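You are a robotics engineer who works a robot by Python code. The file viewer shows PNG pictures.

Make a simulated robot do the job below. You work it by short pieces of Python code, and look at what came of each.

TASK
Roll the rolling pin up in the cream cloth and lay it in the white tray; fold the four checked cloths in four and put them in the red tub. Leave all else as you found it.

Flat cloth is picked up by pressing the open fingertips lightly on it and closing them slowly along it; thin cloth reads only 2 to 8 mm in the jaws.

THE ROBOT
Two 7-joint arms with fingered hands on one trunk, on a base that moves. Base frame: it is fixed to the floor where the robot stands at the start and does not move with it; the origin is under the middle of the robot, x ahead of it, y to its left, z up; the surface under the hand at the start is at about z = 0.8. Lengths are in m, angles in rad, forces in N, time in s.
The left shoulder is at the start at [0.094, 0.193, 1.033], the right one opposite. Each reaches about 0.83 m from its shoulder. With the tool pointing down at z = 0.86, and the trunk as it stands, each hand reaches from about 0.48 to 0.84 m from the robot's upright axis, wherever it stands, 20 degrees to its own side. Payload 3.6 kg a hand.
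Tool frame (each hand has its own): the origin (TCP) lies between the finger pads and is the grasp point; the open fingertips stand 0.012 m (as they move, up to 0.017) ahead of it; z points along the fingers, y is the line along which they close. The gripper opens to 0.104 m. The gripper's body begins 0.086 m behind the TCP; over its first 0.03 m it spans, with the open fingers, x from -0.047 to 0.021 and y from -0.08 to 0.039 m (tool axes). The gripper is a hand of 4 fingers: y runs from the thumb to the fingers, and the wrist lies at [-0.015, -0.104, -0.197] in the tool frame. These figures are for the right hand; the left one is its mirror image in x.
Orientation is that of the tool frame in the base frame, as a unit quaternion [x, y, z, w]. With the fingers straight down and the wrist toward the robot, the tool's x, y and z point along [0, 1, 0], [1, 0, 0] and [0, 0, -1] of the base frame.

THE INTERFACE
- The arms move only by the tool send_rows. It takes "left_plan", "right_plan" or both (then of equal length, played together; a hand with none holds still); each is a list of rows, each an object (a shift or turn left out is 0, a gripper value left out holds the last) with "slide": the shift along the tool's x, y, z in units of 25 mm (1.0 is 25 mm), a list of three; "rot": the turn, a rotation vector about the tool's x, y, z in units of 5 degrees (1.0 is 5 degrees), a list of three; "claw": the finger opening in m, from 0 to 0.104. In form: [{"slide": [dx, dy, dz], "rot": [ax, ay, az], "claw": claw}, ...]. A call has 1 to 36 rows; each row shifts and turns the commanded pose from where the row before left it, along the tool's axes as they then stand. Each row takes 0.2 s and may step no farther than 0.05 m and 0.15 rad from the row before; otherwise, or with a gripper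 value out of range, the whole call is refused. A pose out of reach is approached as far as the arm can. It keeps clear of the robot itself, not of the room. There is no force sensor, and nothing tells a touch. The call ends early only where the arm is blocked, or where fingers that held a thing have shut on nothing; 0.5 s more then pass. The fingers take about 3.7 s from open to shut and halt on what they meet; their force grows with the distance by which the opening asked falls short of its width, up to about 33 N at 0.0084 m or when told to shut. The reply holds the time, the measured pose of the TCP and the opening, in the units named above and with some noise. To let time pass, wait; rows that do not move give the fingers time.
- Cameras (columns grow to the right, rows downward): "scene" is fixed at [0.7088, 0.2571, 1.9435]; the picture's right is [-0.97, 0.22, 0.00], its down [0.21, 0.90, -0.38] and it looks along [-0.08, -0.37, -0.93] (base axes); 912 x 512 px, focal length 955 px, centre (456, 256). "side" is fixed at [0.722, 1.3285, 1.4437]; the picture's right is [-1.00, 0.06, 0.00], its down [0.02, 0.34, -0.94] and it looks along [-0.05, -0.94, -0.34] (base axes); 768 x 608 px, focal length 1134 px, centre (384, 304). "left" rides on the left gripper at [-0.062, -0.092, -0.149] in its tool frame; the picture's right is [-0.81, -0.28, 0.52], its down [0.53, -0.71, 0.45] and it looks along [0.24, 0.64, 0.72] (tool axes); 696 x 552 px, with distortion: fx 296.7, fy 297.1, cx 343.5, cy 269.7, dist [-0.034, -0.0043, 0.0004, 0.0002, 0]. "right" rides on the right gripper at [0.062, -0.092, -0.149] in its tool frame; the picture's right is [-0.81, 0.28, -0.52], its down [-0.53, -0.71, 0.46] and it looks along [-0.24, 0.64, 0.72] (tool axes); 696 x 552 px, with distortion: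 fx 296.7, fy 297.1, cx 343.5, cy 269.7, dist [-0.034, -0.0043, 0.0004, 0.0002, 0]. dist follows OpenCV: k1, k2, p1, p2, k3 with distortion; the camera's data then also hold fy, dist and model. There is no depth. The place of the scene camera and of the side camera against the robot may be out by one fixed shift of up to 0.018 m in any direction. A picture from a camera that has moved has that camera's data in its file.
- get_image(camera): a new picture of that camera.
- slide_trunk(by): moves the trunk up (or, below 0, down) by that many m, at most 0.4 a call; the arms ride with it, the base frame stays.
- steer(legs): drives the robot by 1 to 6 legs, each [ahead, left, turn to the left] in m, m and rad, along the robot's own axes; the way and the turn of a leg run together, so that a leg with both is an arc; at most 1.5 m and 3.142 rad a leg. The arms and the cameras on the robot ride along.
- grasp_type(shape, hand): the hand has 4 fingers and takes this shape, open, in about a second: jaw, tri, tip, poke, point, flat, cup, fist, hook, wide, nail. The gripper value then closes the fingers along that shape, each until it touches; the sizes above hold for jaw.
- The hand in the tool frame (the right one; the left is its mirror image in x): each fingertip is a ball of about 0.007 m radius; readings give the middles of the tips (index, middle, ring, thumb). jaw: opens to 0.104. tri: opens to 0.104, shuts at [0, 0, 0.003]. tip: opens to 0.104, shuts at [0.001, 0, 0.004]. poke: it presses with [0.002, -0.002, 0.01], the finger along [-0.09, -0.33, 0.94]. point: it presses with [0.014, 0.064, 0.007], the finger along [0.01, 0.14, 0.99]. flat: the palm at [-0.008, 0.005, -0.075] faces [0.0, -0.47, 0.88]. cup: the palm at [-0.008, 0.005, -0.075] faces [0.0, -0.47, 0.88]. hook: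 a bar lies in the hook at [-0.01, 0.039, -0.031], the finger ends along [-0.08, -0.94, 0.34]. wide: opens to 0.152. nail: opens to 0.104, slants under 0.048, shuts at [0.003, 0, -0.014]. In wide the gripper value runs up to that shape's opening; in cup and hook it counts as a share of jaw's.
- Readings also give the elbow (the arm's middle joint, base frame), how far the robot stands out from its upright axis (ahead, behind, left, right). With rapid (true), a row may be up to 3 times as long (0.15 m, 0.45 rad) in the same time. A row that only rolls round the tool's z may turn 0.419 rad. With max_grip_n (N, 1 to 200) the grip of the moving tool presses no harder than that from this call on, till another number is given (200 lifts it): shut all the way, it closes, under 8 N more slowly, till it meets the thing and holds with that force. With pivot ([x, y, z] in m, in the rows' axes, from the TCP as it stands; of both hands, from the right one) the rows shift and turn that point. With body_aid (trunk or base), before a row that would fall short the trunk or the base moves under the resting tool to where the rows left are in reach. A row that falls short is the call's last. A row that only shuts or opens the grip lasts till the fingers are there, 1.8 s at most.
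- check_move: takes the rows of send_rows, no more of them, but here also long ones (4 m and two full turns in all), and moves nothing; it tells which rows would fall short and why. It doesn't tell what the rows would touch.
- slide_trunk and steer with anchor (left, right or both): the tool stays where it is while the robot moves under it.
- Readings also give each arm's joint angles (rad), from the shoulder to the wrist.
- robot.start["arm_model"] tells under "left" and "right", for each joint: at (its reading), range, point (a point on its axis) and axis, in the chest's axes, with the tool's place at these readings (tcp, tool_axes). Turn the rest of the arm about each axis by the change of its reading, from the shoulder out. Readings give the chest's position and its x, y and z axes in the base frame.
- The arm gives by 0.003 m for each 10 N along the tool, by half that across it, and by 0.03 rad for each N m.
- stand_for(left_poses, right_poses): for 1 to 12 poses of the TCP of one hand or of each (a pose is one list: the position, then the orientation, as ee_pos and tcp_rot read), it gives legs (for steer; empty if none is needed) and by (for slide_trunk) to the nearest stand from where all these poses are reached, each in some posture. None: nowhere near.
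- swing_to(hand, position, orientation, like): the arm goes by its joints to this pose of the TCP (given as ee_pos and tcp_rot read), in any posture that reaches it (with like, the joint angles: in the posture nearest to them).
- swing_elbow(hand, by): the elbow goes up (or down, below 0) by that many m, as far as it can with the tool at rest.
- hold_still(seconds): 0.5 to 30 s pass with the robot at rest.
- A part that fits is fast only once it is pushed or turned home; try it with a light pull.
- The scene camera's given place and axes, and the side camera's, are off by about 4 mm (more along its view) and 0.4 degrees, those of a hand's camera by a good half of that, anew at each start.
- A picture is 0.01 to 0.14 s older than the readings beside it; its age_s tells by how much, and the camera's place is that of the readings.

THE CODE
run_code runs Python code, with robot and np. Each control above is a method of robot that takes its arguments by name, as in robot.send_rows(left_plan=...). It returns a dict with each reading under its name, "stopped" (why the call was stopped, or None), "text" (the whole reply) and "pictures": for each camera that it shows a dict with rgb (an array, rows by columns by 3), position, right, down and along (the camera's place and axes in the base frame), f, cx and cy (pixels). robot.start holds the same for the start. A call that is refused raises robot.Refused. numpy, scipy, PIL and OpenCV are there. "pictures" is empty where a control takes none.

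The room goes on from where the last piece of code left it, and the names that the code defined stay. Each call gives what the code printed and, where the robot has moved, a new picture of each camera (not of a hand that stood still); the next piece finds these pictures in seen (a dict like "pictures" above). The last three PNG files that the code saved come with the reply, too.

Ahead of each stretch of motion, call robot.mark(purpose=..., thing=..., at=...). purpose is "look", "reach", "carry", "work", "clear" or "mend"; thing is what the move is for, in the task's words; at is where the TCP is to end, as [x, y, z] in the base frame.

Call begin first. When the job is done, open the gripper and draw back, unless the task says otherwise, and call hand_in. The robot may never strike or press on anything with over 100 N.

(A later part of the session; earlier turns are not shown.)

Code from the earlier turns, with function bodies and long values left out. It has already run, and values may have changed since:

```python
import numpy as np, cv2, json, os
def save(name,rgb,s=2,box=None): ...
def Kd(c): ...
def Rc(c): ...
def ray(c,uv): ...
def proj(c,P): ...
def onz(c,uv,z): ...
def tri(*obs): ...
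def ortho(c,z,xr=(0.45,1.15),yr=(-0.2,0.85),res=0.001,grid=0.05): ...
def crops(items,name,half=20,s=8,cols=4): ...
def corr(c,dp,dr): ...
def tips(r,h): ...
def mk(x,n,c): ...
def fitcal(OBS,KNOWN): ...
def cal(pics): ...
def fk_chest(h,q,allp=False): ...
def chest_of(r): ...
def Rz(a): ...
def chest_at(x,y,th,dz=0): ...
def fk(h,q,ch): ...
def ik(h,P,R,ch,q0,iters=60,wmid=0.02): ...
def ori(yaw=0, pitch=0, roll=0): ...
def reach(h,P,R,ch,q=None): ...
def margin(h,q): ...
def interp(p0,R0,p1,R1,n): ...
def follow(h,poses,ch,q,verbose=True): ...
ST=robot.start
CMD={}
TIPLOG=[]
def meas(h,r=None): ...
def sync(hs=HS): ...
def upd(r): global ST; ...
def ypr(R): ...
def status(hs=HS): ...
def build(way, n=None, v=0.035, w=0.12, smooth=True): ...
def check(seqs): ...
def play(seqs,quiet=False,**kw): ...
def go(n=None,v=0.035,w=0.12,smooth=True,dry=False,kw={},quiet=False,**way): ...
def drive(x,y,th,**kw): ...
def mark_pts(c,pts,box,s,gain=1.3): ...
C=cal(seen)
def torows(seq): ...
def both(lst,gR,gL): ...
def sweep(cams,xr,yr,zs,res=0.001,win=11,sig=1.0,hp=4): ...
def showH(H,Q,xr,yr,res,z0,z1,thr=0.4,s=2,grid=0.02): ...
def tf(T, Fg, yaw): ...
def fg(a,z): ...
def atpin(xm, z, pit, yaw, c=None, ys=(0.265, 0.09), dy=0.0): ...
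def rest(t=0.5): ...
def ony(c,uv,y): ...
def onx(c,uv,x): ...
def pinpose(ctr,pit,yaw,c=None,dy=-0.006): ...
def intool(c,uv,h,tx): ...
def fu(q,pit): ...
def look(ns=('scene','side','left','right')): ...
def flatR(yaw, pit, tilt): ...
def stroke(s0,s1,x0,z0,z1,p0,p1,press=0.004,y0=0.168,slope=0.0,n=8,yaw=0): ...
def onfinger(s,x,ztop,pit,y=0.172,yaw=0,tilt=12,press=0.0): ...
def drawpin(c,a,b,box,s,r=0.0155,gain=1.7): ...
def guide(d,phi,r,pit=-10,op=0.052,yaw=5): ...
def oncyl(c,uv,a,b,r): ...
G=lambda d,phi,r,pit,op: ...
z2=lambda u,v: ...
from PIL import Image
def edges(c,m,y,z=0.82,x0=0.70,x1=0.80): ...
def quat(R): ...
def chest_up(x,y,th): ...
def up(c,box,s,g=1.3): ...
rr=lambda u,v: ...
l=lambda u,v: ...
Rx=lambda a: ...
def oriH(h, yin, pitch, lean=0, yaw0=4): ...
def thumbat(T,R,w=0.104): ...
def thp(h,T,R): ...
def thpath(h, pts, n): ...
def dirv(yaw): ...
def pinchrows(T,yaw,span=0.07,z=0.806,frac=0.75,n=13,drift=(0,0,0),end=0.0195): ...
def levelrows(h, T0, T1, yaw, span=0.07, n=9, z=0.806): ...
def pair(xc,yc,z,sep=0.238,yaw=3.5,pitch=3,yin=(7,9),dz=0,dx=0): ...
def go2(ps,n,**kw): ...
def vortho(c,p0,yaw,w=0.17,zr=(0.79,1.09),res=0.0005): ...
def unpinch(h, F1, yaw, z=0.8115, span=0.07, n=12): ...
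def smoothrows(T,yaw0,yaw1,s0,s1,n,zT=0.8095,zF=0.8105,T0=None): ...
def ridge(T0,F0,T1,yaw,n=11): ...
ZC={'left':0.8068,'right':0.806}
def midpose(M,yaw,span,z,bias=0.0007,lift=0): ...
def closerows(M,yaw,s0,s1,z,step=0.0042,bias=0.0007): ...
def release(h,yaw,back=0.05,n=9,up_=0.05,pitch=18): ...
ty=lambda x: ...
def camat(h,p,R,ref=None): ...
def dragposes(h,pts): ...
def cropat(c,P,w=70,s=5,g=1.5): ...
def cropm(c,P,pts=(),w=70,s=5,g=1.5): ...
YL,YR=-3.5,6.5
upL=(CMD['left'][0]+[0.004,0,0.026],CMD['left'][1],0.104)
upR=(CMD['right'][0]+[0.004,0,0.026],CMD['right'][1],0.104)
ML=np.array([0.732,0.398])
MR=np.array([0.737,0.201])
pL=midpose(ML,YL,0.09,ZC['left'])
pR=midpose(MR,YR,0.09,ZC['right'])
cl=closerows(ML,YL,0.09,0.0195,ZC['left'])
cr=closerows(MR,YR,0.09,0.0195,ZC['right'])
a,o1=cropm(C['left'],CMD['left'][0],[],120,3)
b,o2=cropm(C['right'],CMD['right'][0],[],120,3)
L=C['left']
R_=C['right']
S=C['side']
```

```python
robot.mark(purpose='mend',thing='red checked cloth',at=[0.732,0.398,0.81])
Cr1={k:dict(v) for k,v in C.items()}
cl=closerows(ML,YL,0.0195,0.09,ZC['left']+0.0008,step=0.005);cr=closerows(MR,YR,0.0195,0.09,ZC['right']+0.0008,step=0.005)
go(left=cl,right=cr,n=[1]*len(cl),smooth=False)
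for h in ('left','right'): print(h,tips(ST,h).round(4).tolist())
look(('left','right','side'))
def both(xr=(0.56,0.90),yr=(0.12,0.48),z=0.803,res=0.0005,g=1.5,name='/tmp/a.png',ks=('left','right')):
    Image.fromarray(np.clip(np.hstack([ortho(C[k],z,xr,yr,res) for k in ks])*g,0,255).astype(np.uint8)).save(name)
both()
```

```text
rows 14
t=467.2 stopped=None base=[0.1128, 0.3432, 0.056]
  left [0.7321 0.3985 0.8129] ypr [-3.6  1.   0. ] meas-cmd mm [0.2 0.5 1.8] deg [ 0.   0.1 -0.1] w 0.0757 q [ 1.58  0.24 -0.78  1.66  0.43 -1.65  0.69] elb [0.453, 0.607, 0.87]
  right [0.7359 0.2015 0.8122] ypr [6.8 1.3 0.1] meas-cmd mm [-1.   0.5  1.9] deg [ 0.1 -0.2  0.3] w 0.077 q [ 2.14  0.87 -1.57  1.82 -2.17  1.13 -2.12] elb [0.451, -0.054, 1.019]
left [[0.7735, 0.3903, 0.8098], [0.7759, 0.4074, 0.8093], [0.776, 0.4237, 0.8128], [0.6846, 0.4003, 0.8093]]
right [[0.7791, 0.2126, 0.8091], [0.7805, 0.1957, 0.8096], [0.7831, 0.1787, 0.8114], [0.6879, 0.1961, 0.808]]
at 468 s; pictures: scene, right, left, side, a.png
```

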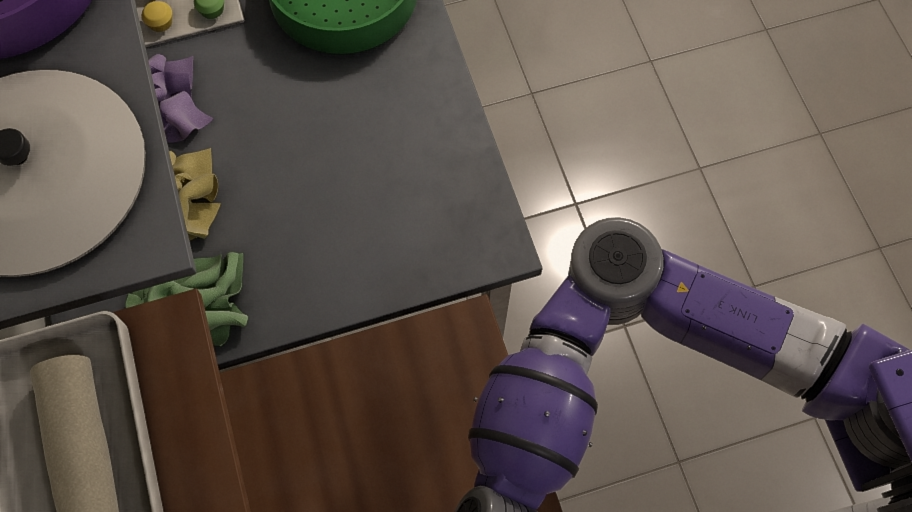

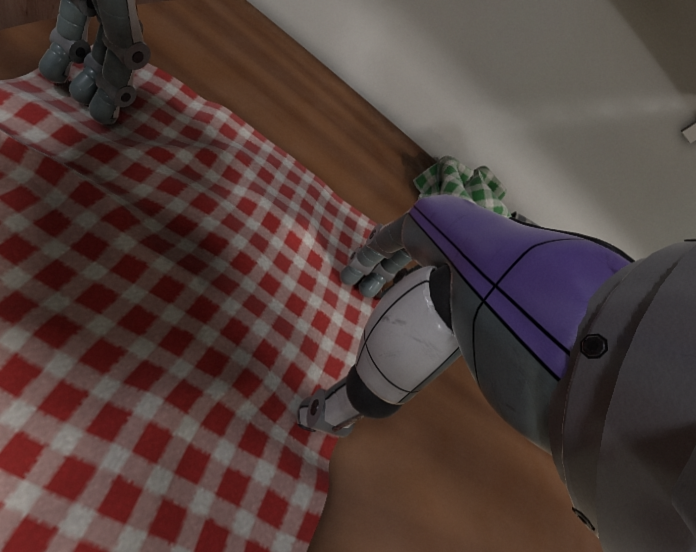

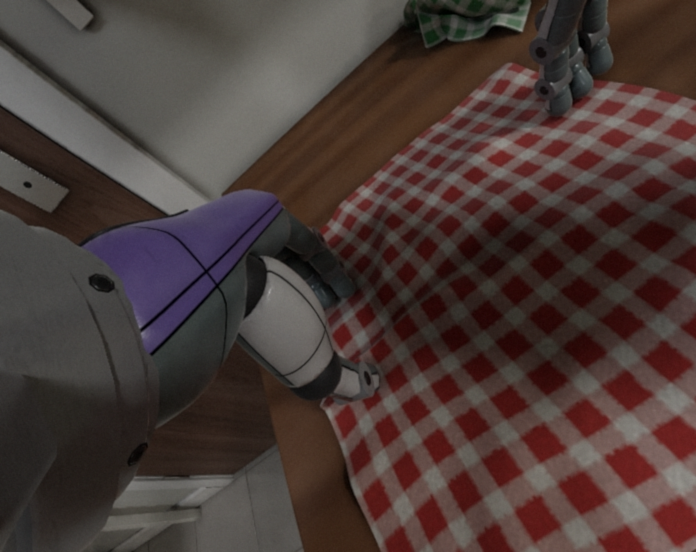

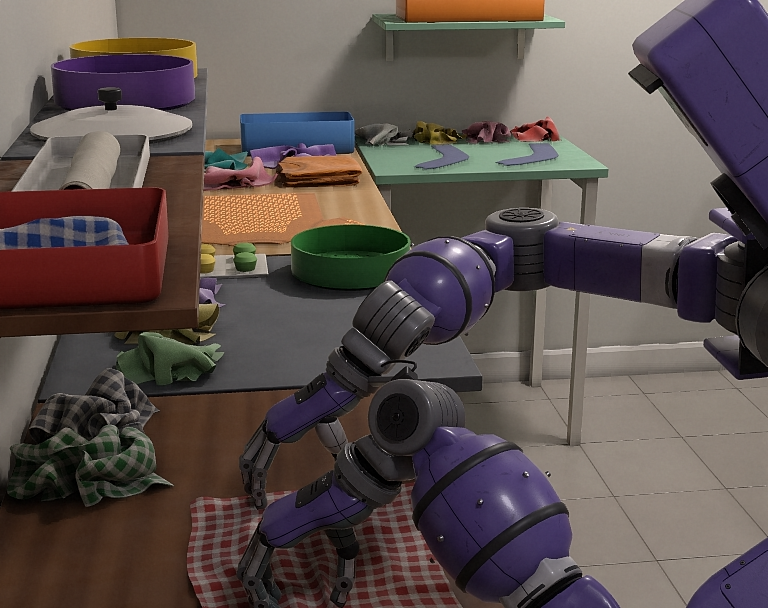

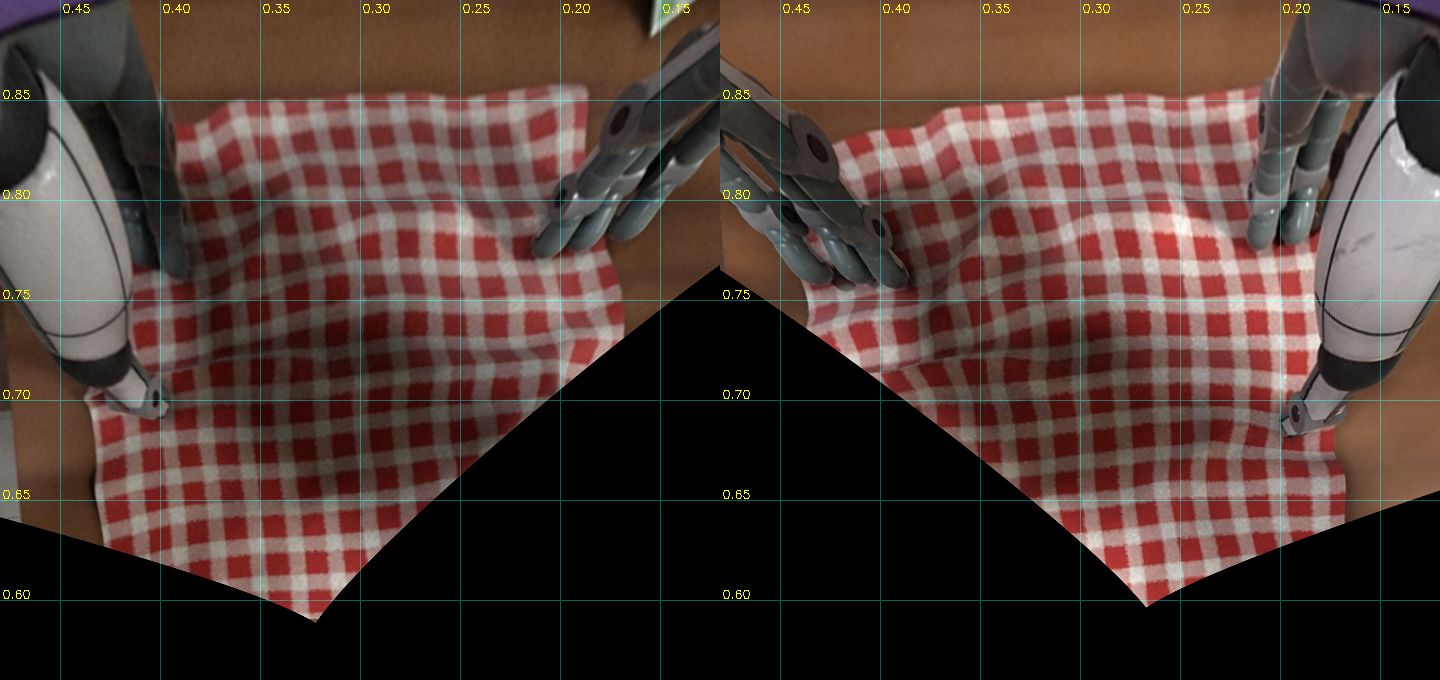

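```python
ML=np.array([0.705,0.400]);MR=np.array([0.723,0.206]);YL,YR=0.0,10.0
go(left=[(CMD['left'][0]+[0,0,0.02],CMD['left'][1],0.072),midpose(ML,YL,0.068,ZC['left'],bias=-0.0005,lift=0.03)],
   right=[(CMD['right'][0]+[0,0,0.02],CMD['right'][1],0.072),midpose(MR,YR,0.068,ZC['right'],bias=-0.0005,lift=0.03)],n=[2,4])
look(('left','right','side'))
both((0.54,0.88),(0.12,0.48))
Image.fromarray(np.clip(ortho(C['side'],0.803,(0.54,0.88),(0.12,0.48),0.0005)*1.4,0,255).astype(np.uint8)).save('/tmp/b.png')
```

```text
rows 6
t=470.1 stopped=None base=[0.1128, 0.3432, 0.056]
  left [0.7048 0.4014 0.8393] ypr [-0.   0.6  0.1] meas-cmd mm [-0.2  1.4 -1. ] deg [ 0.1 -0.1  0. ] w 0.0528 q [ 1.59  0.24 -0.76  1.78  0.41 -1.81  0.77] elb [0.455, 0.607, 0.873]
  right [0.7213 0.2059 0.839 ] ypr [10.   0.2 -0. ] meas-cmd mm [-1.7 -0.1 -0.5] deg [-0.1  0.3 -0. ] w 0.0469 q [ 2.19  0.89 -1.54  1.87 -2.09  1.18 -2.19] elb [0.447, -0.058, 1.03]
at 470 s; pictures: scene, right, left, side, a.png, b.png
```

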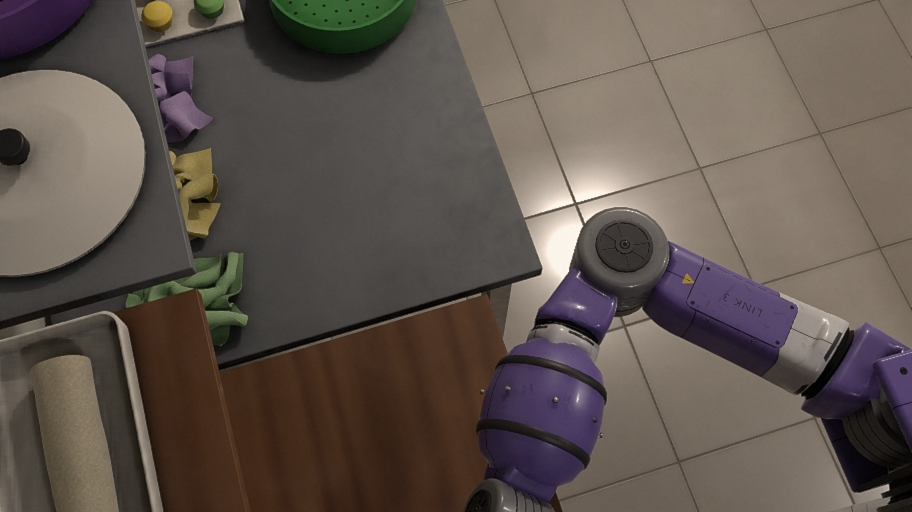

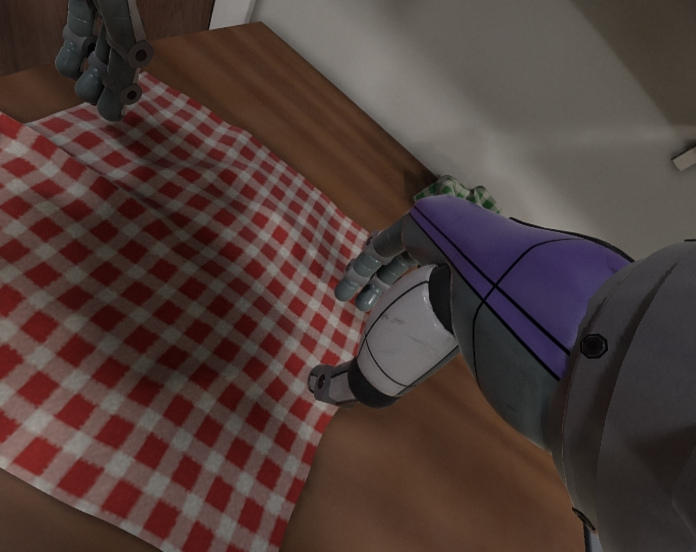

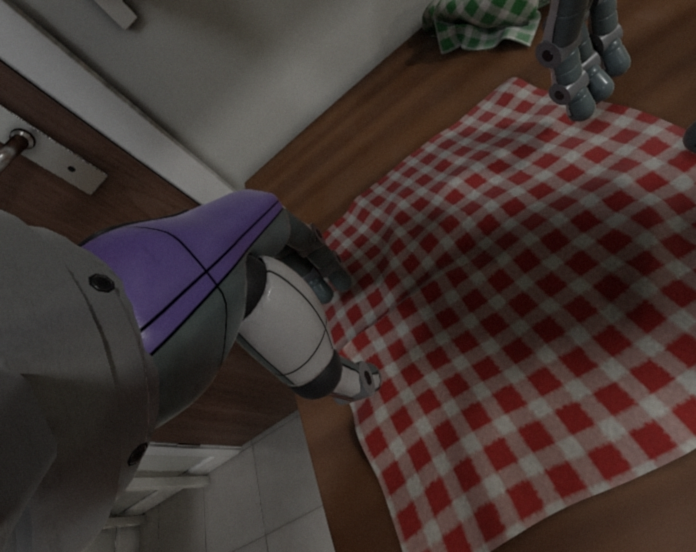

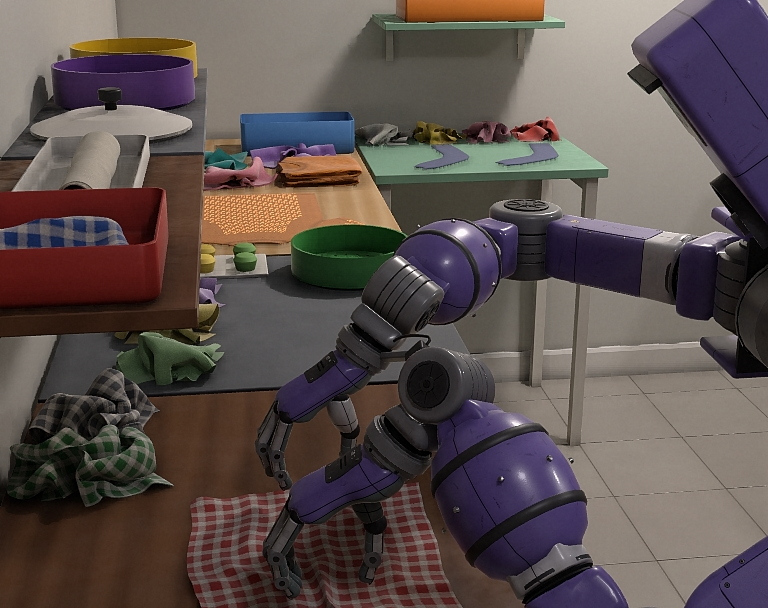

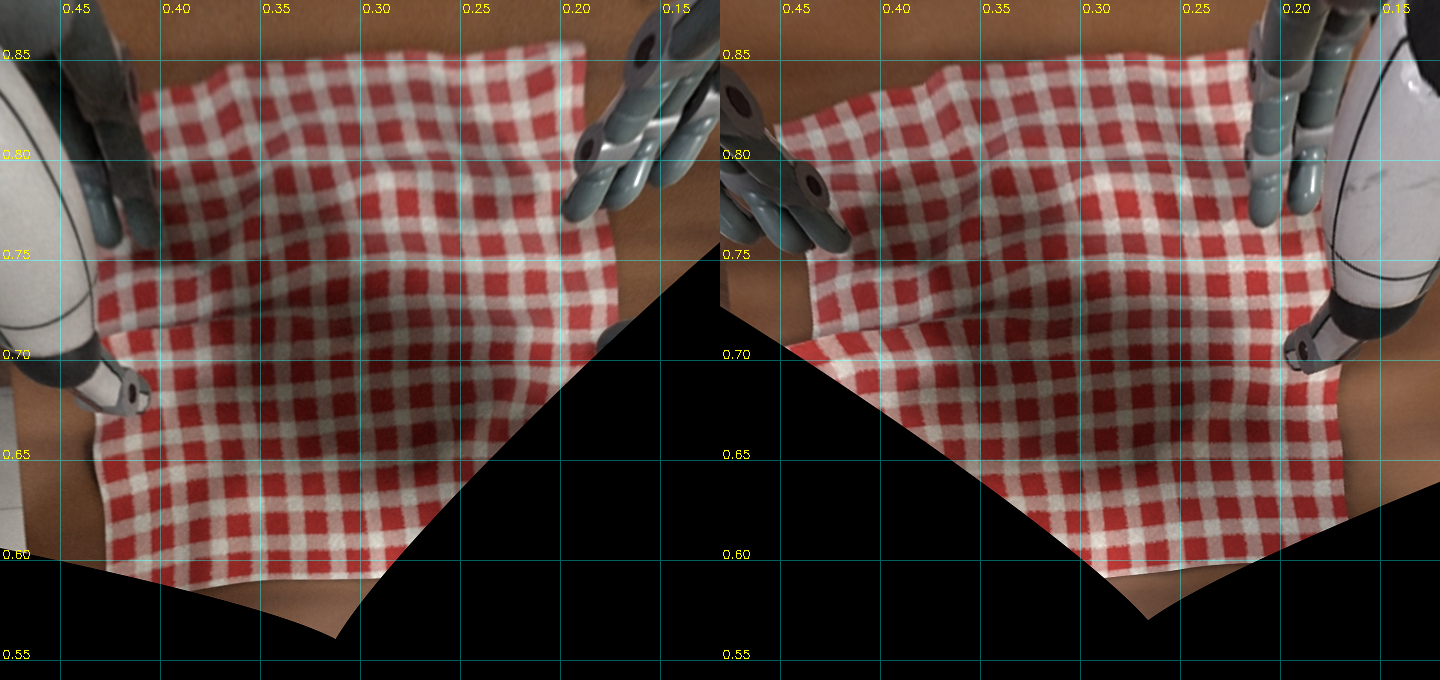

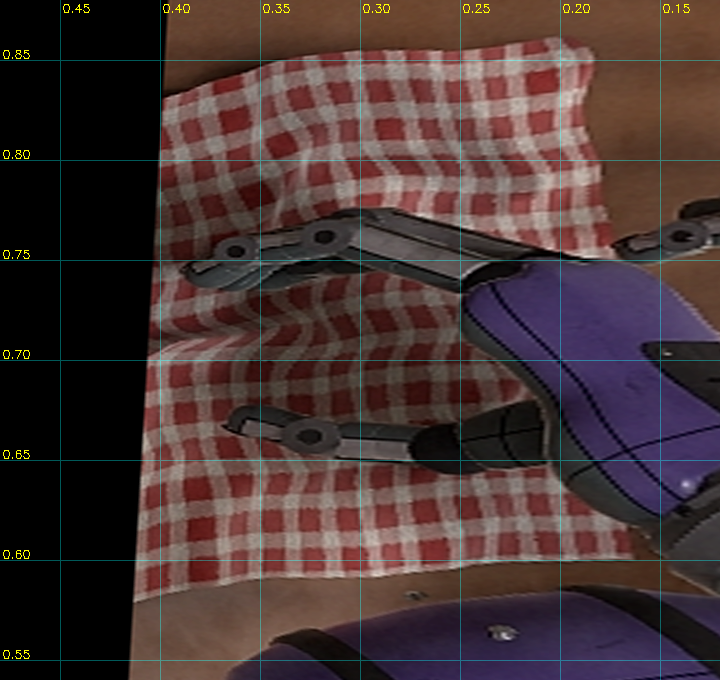

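```python
def fpose(T,yaw,span,z,bias,lift=0):
    f=dirv(yaw);T=np.array([T[0],T[1],z+lift]);return tf(T-[0,0,bias/2],T+f*span+[0,0,bias/2],yaw)
def frows(T,yaw,s0,s1,z0,z1,bias,step=0.0042):
    n=max(1,int(round(abs(s0-s1)/step)));return [fpose(T,yaw,s0+(s1-s0)*i/n,z0+(z1-z0)*i/n,bias) for i in range(1,n+1)]
YL,YR=3,10;SP=0.068
ML=np.array([0.707,0.398]);MR=np.array([0.733,0.205])
TLp=ML-dirv(YL)[:2]*SP/2;TRp=MR-dirv(YR)[:2]*SP/2
BL_,BR_=0.0005,-0.0007
robot.mark(purpose='reach',thing='red checked cloth',at=[0.683,0.397,0.81])
go(left=[fpose(TLp,YL,SP,ZC['left'],BL_,0.008),fpose(TLp,YL,SP,ZC['left']+0.0003,BL_)],right=[fpose(TRp,YR,SP,ZC['right'],BR_,0.008),fpose(TRp,YR,SP,ZC['right']+0.0003,BR_)],n=[3,2])
for h in ('left','right'): print(h,tips(ST,h).round(4).tolist())
look(('left','right'));Cr2={k:dict(v) for k,v in C.items()}
cl=frows(TLp,YL,SP,0.043,ZC['left']+0.0003,ZC['left']+0.0003,BL_);cr=frows(TRp,YR,SP,0.043,ZC['right']+0.0003,ZC['right']+0.0003,BR_)
go(left=cl,right=cr,n=[1]*len(cl),smooth=False)
for h in ('left','right'): print(h,tips(ST,h).round(4).tolist())
look(('left','right','side'))
both((0.54,0.88),(0.12,0.48))
L=C['left'];R_=C['right']
save('/tmp/b.png',np.hstack([up(R_,(0,20,200,220),3.5,2.0),up(L,(496,20,696,220),3.5,2.0)]),1)
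```

```text
rows 5
t=471.6 stopped=None base=[0.1128, 0.3432, 0.056]
  left [0.7067 0.3987 0.8132] ypr [ 3.   1.1 -0.1] meas-cmd mm [-0.2  0.7  2.6] deg [-0.1  0.2 -0. ] w 0.0524 q [ 1.54  0.23 -0.78  1.77  0.34 -1.77  0.82] elb [0.447, 0.605, 0.859]
  right [0.7318 0.2054 0.8124] ypr [10.   0.3 -0. ] meas-cmd mm [-1.2  0.4  2.6] deg [-0.  -0.1 -0. ] w 0.0526 q [ 2.14  0.87 -1.56  1.81 -2.13  1.12 -2.19] elb [0.451, -0.053, 1.018]
left [[0.7412, 0.3938, 0.81], [0.7396, 0.412, 0.8098], [0.7394, 0.4288, 0.813], [0.6727, 0.3985, 0.8097]]
right [[0.763, 0.2168, 0.8088], [0.767, 0.1998, 0.8083], [0.7705, 0.1834, 0.8132], [0.6986, 0.1992, 0.8089]]
rows 6
t=473.4 stopped=None base=[0.1129, 0.3432, 0.056]
  left [0.6938 0.3983 0.8107] ypr [3.  2.  0.2] meas-cmd mm [-0.6  1.   0.1] deg [ 0.2 -0.   0. ] w 0.0244 q [ 1.52  0.26 -0.81  1.84  0.34 -1.79  0.86] elb [0.442, 0.611, 0.855]
  right [0.7202 0.2033 0.8128] ypr [10.   0.6  0. ] meas-cmd mm [-0.5  0.5  3. ] deg [ 0.1 -0.2 -0. ] w 0.0279 q [ 2.13  0.91 -1.56  1.87 -2.15  1.13 -2.17] elb [0.444, -0.061, 1.018]
left [[0.7065, 0.3941, 0.8108], [0.7099, 0.4101, 0.8096], [0.7105, 0.4264, 0.8108], [0.6909, 0.3958, 0.8126]]
right [[0.7406, 0.2131, 0.8084], [0.7442, 0.1963, 0.8088], [0.7462, 0.1792, 0.8126], [0.6977, 0.1996, 0.8096]]
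at 474 s; pictures: scene, right, left, side, a.png, b.png
```

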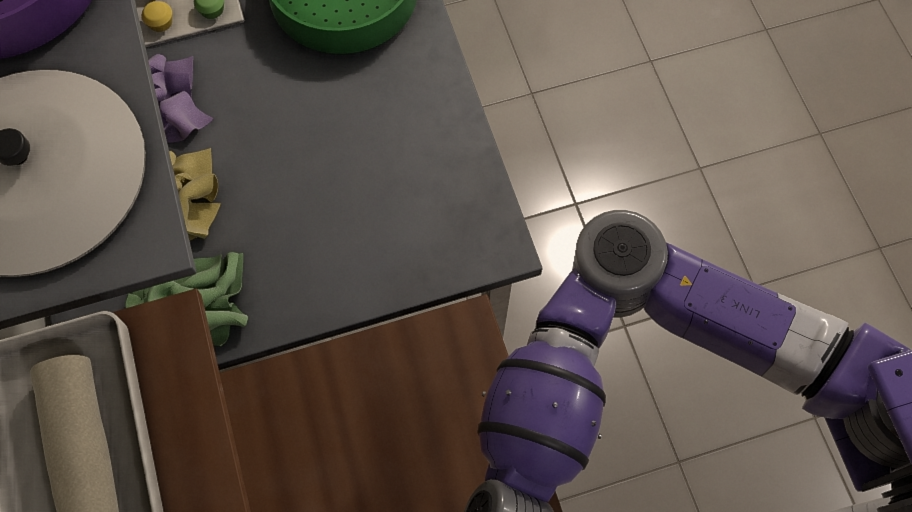

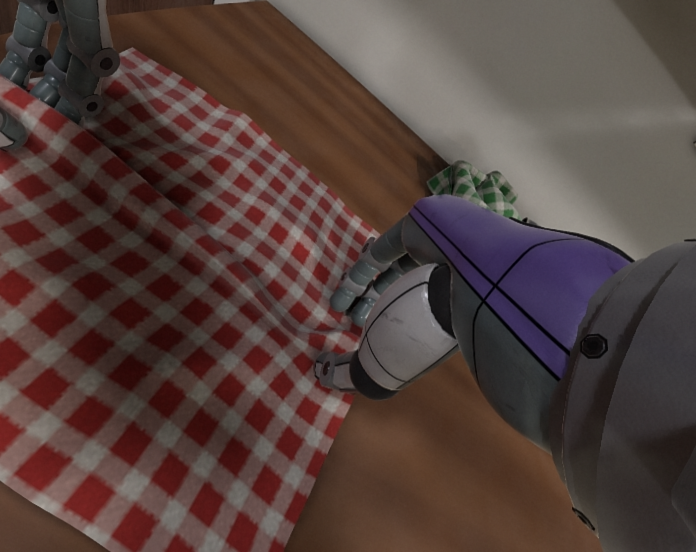

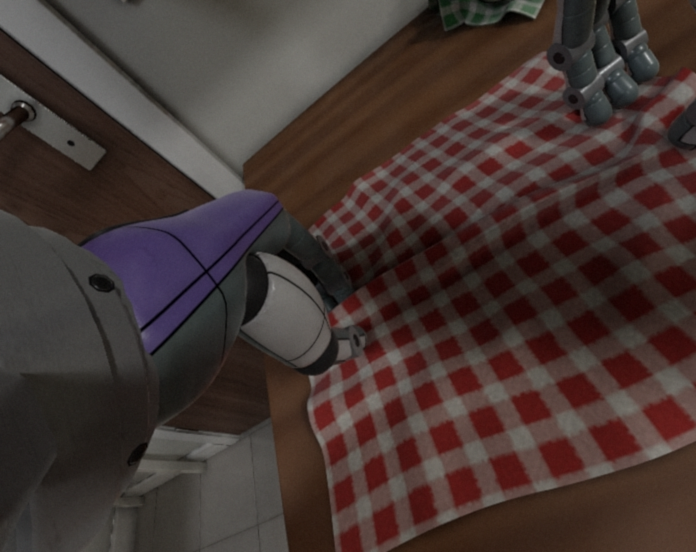

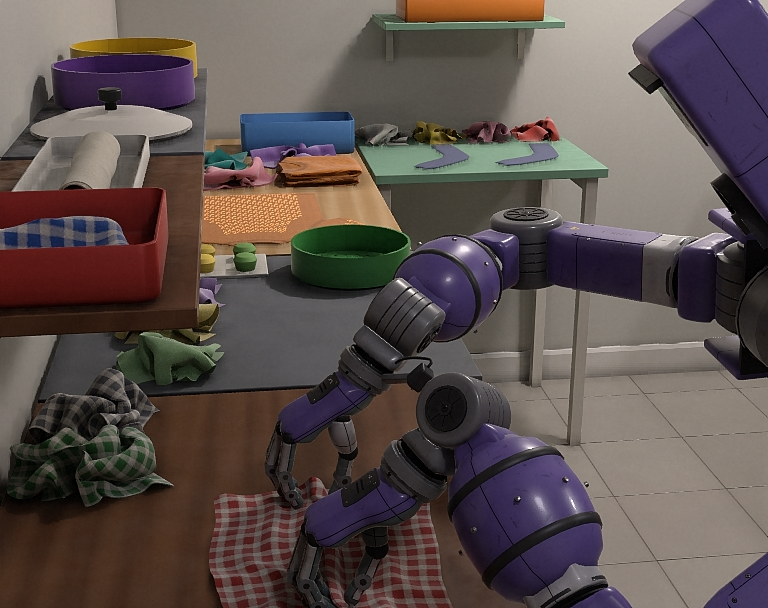

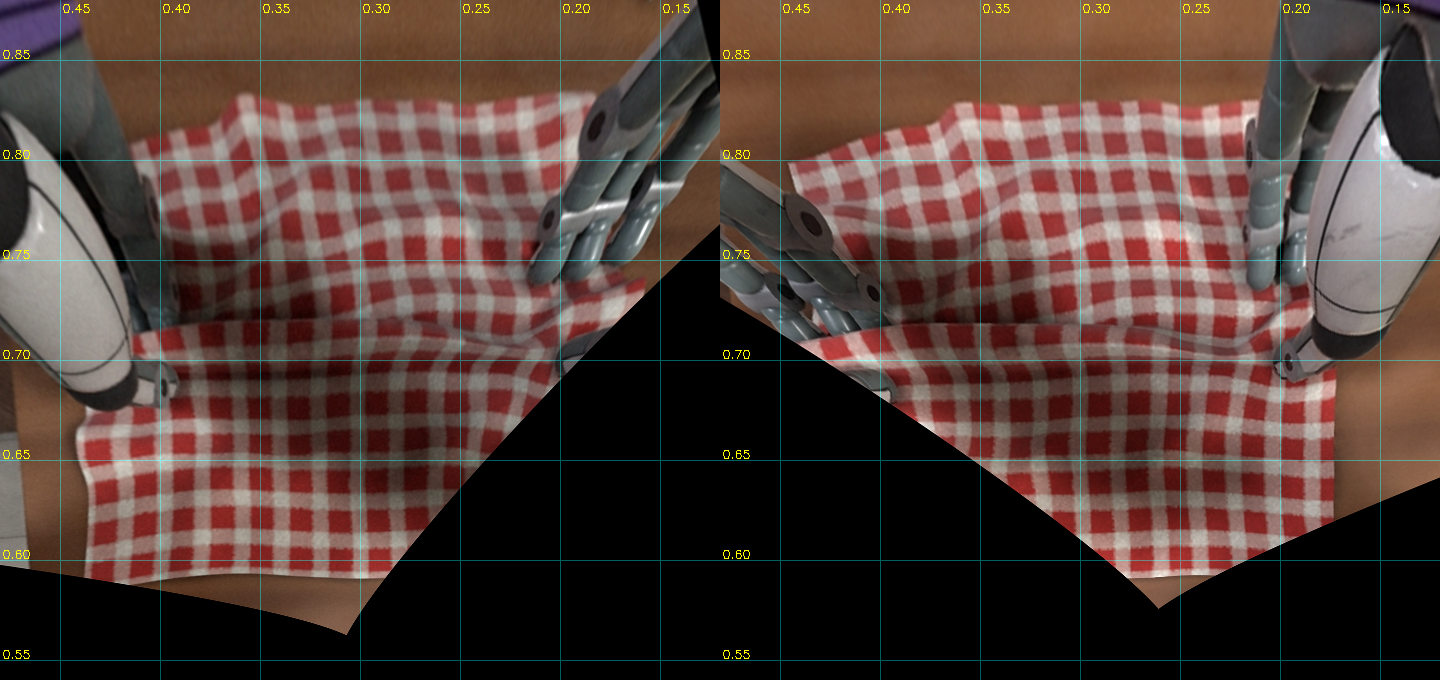

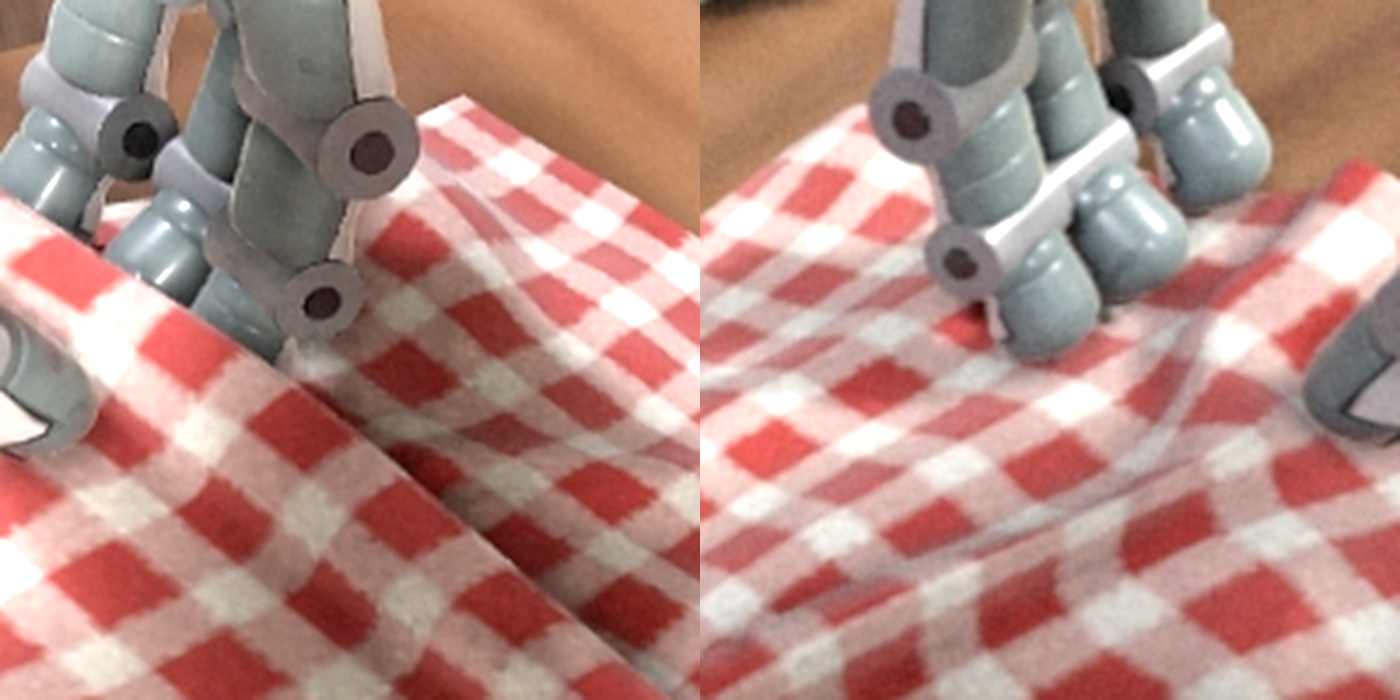

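```python
robot.mark(purpose='work',thing='red checked cloth',at=[0.775,0.30,0.825])
T0=TLp.copy();T1=TLp+dirv(YL)[:2]*0.012
cl=[fpose(T0+(T1-T0)*i/6,YL,0.043+(0.0195-0.043)*i/6,ZC['left']+0.0003+0.0012*i/6,BL_) for i in range(1,7)]
cr=frows(TRp,YR,0.043,0.0195,ZC['right']+0.0003,ZC['right']+0.0018,BR_*0.5,step=0.0039)
go(left=cl,right=cr,n=[1]*6,smooth=False)
for h in ('left','right'): print(h,tips(ST,h).round(4).tolist())
go(left=[(None,None,0.0)],right=[(None,None,0.0)],n=[2],kw=dict(max_grip_n=12))
for h in ('left','right'): print(h,tips(ST,h).round(4).tolist())
look(('left','right','side'))
both((0.54,0.88),(0.12,0.48))
L=C['left'];R_=C['right']
save('/tmp/b.png',np.hstack([up(R_,(0,20,200,220),3.5,2.0),up(L,(496,20,696,220),3.5,2.0)]),1)
```

```text
rows 6
t=476.0 stopped=None base=[0.1128, 0.3432, 0.058]
  left [0.6938 0.3976 0.8123] ypr [2.8 4.6 0.3] meas-cmd mm [-0.7  0.3  0.5] deg [ 0.3 -0.3 -0.2] w 0.0099 q [ 1.51  0.27 -0.82  1.87  0.3  -1.77  0.87] elb [0.439, 0.614, 0.852]
  right [0.7079 0.2014 0.8129] ypr [10.1  2.  -0. ] meas-cmd mm [-1.1  0.6  1.6] deg [ 0.  -0.1  0.1] w 0.004 q [ 2.12  0.94 -1.55  1.94 -2.2   1.14 -2.12] elb [0.435, -0.07, 1.016]
left [[0.707, 0.3971, 0.8106], [0.702, 0.4092, 0.8115], [0.7019, 0.4249, 0.8128], [0.6937, 0.3988, 0.8131]]
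right [[0.7142, 0.2096, 0.8101], [0.7203, 0.1919, 0.8083], [0.7172, 0.1743, 0.8126], [0.7093, 0.1993, 0.8148]]
rows 2
t=476.9 stopped=None base=[0.1128, 0.3432, 0.056]
  left [0.694  0.398  0.8124] ypr [2.8 4.6 0.3] meas-cmd mm [-0.5  0.7  0.6] deg [ 0.3 -0.3 -0.2] w 0.0053 q [ 1.51  0.27 -0.82  1.87  0.3  -1.77  0.87] elb [0.439, 0.614, 0.852]
  right [0.708  0.2008 0.8124] ypr [10.1  2.  -0. ] meas-cmd mm [-1.   0.   1.1] deg [ 0.  -0.1  0.1] w 0.004 q [ 2.12  0.94 -1.56  1.94 -2.2   1.14 -2.13] elb [0.435, -0.07, 1.016]
left [[0.7062, 0.3921, 0.8095], [0.7027, 0.4092, 0.8111], [0.6984, 0.4256, 0.8131], [0.6921, 0.3952, 0.8114]]
right [[0.7143, 0.2081, 0.8079], [0.7192, 0.1914, 0.8091], [0.7158, 0.1742, 0.8123], [0.7047, 0.1979, 0.8123]]
at 477 s; pictures: scene, right, left, side, a.png, b.png
```

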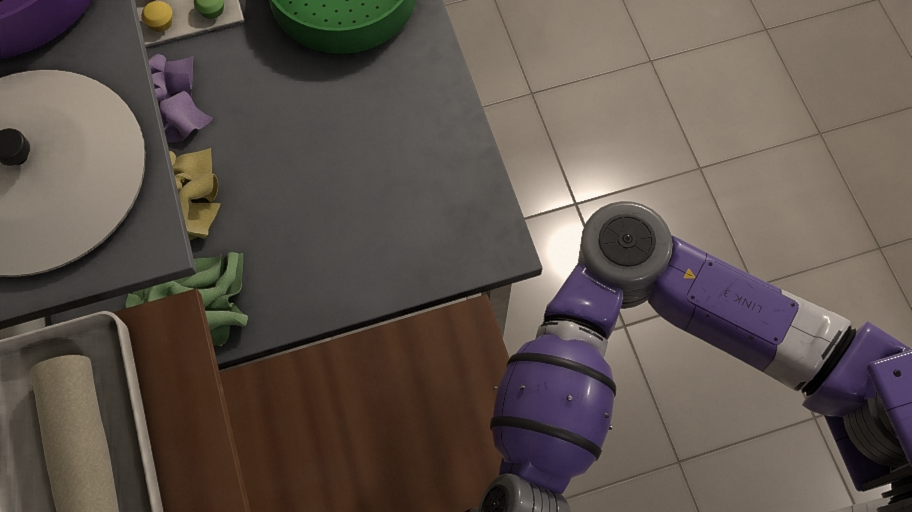

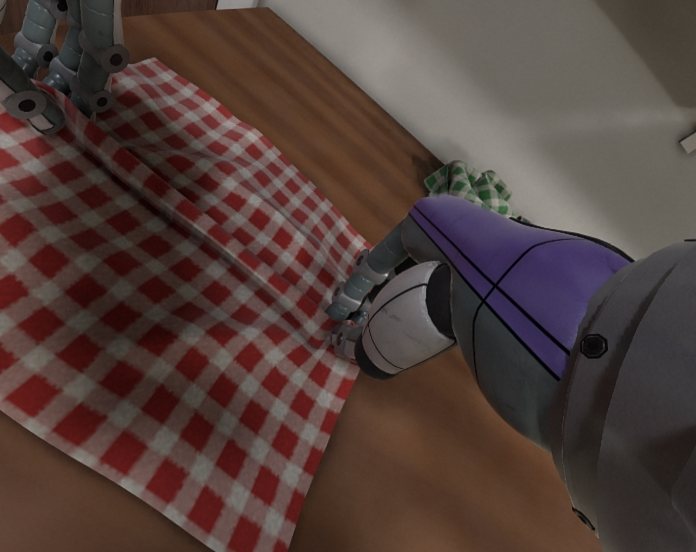

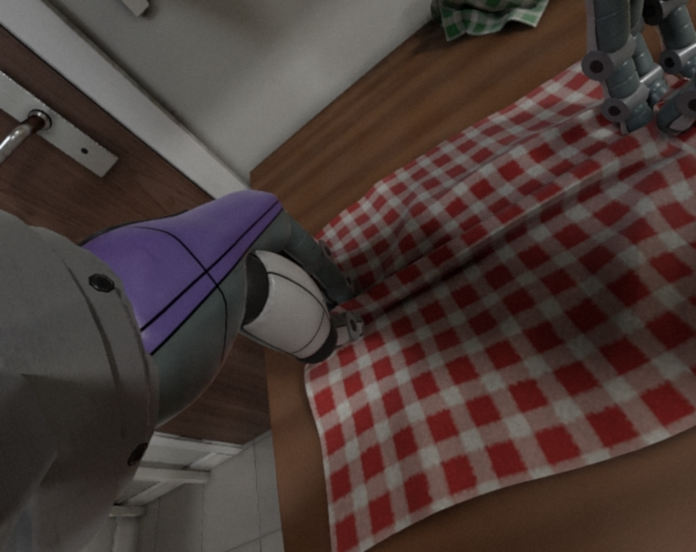

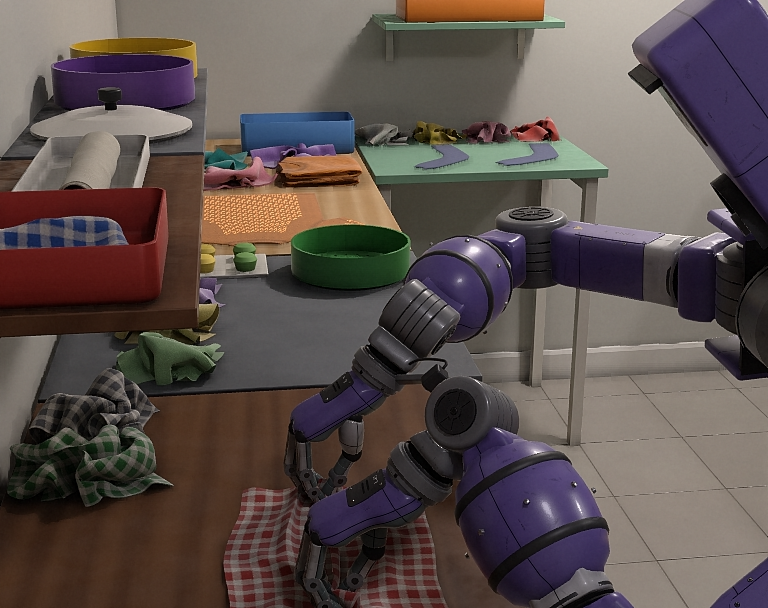

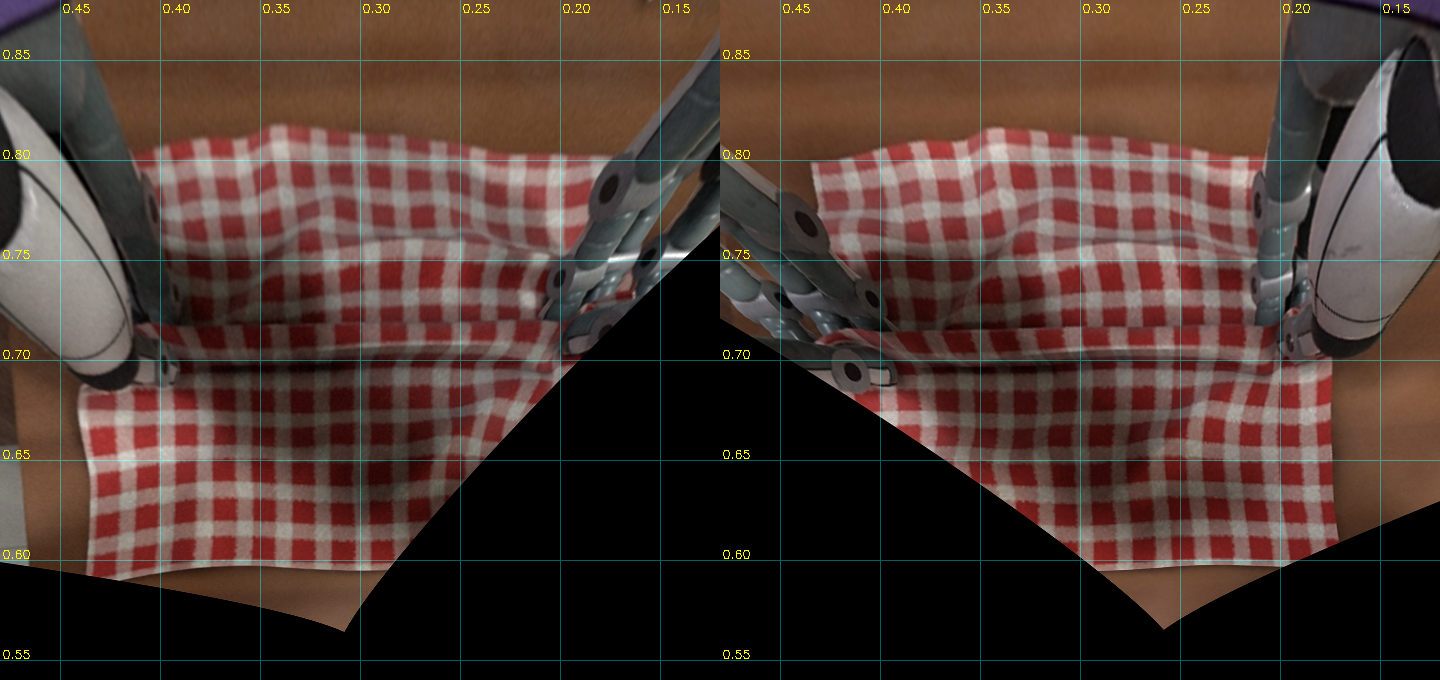

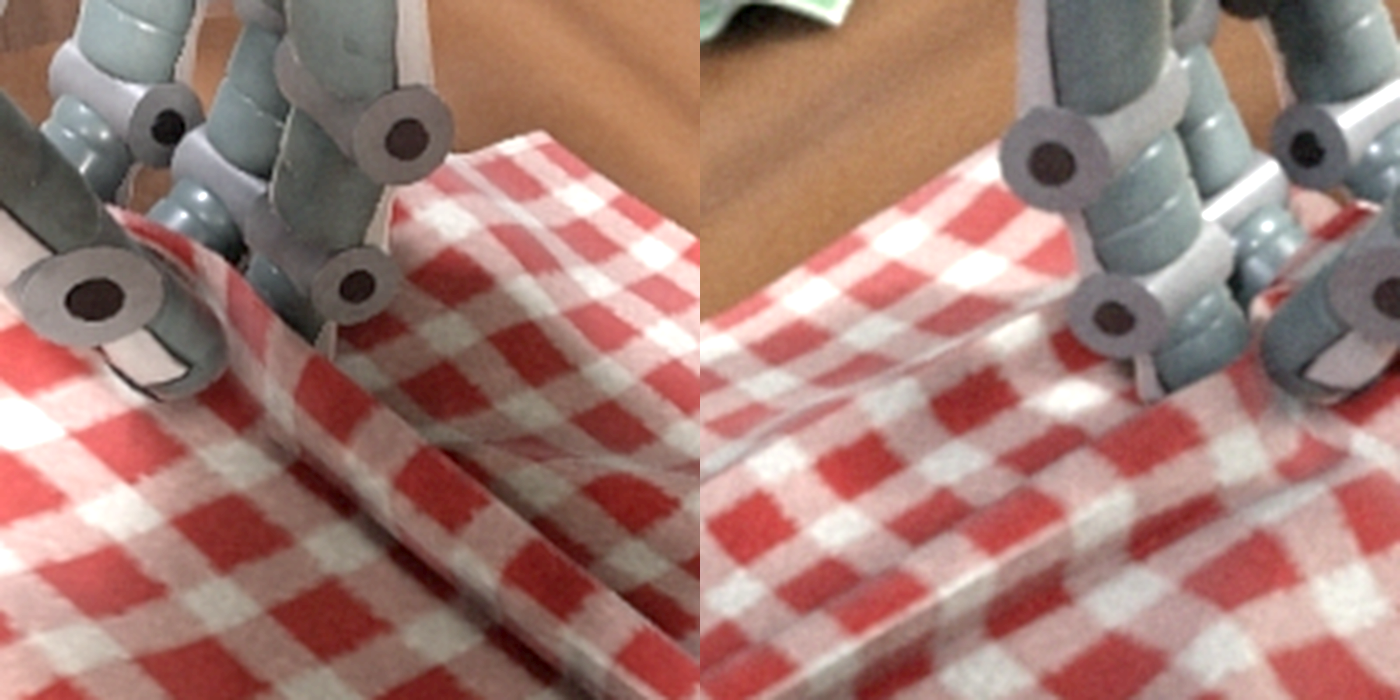

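```python
PS=lambda x,z,p,yc=0.2995:pair(x,yc,z,0.197,3.5,p,(2,5))
go2([PS(0.701,0.832,3),PS(0.695,0.895,2),PS(0.68,0.945,0)],n=[3,4,4])
look(('left','right','side'))
save('/tmp/a.png',up(C['side'],(200,330,520,608),3.5,1.4),1)
```

```text
rows 11
t=479.6 stopped=None base=[0.1128, 0.3432, 0.056]
  left [0.6733 0.3985 0.9439] ypr [1.5 0.2 0.2] meas-cmd mm [-0.7  0.7 -1.1] deg [ 0.2 -0.2 -0. ] w 0.0051 q [ 1.92  0.3  -0.86  1.84  0.74 -1.98  1.  ] elb [0.488, 0.626, 0.966]
  right [0.6848 0.2013 0.945 ] ypr [ 8.5 -0.  -0.2] meas-cmd mm [-1.2  0.1 -0. ] deg [-0.2 -0.   0. ] w 0.0037 q [ 2.39  0.93 -1.44  1.96 -1.88  1.41 -2.19] elb [0.434, -0.067, 1.074]
at 481 s; pictures: scene, right, left, side, a.png
```

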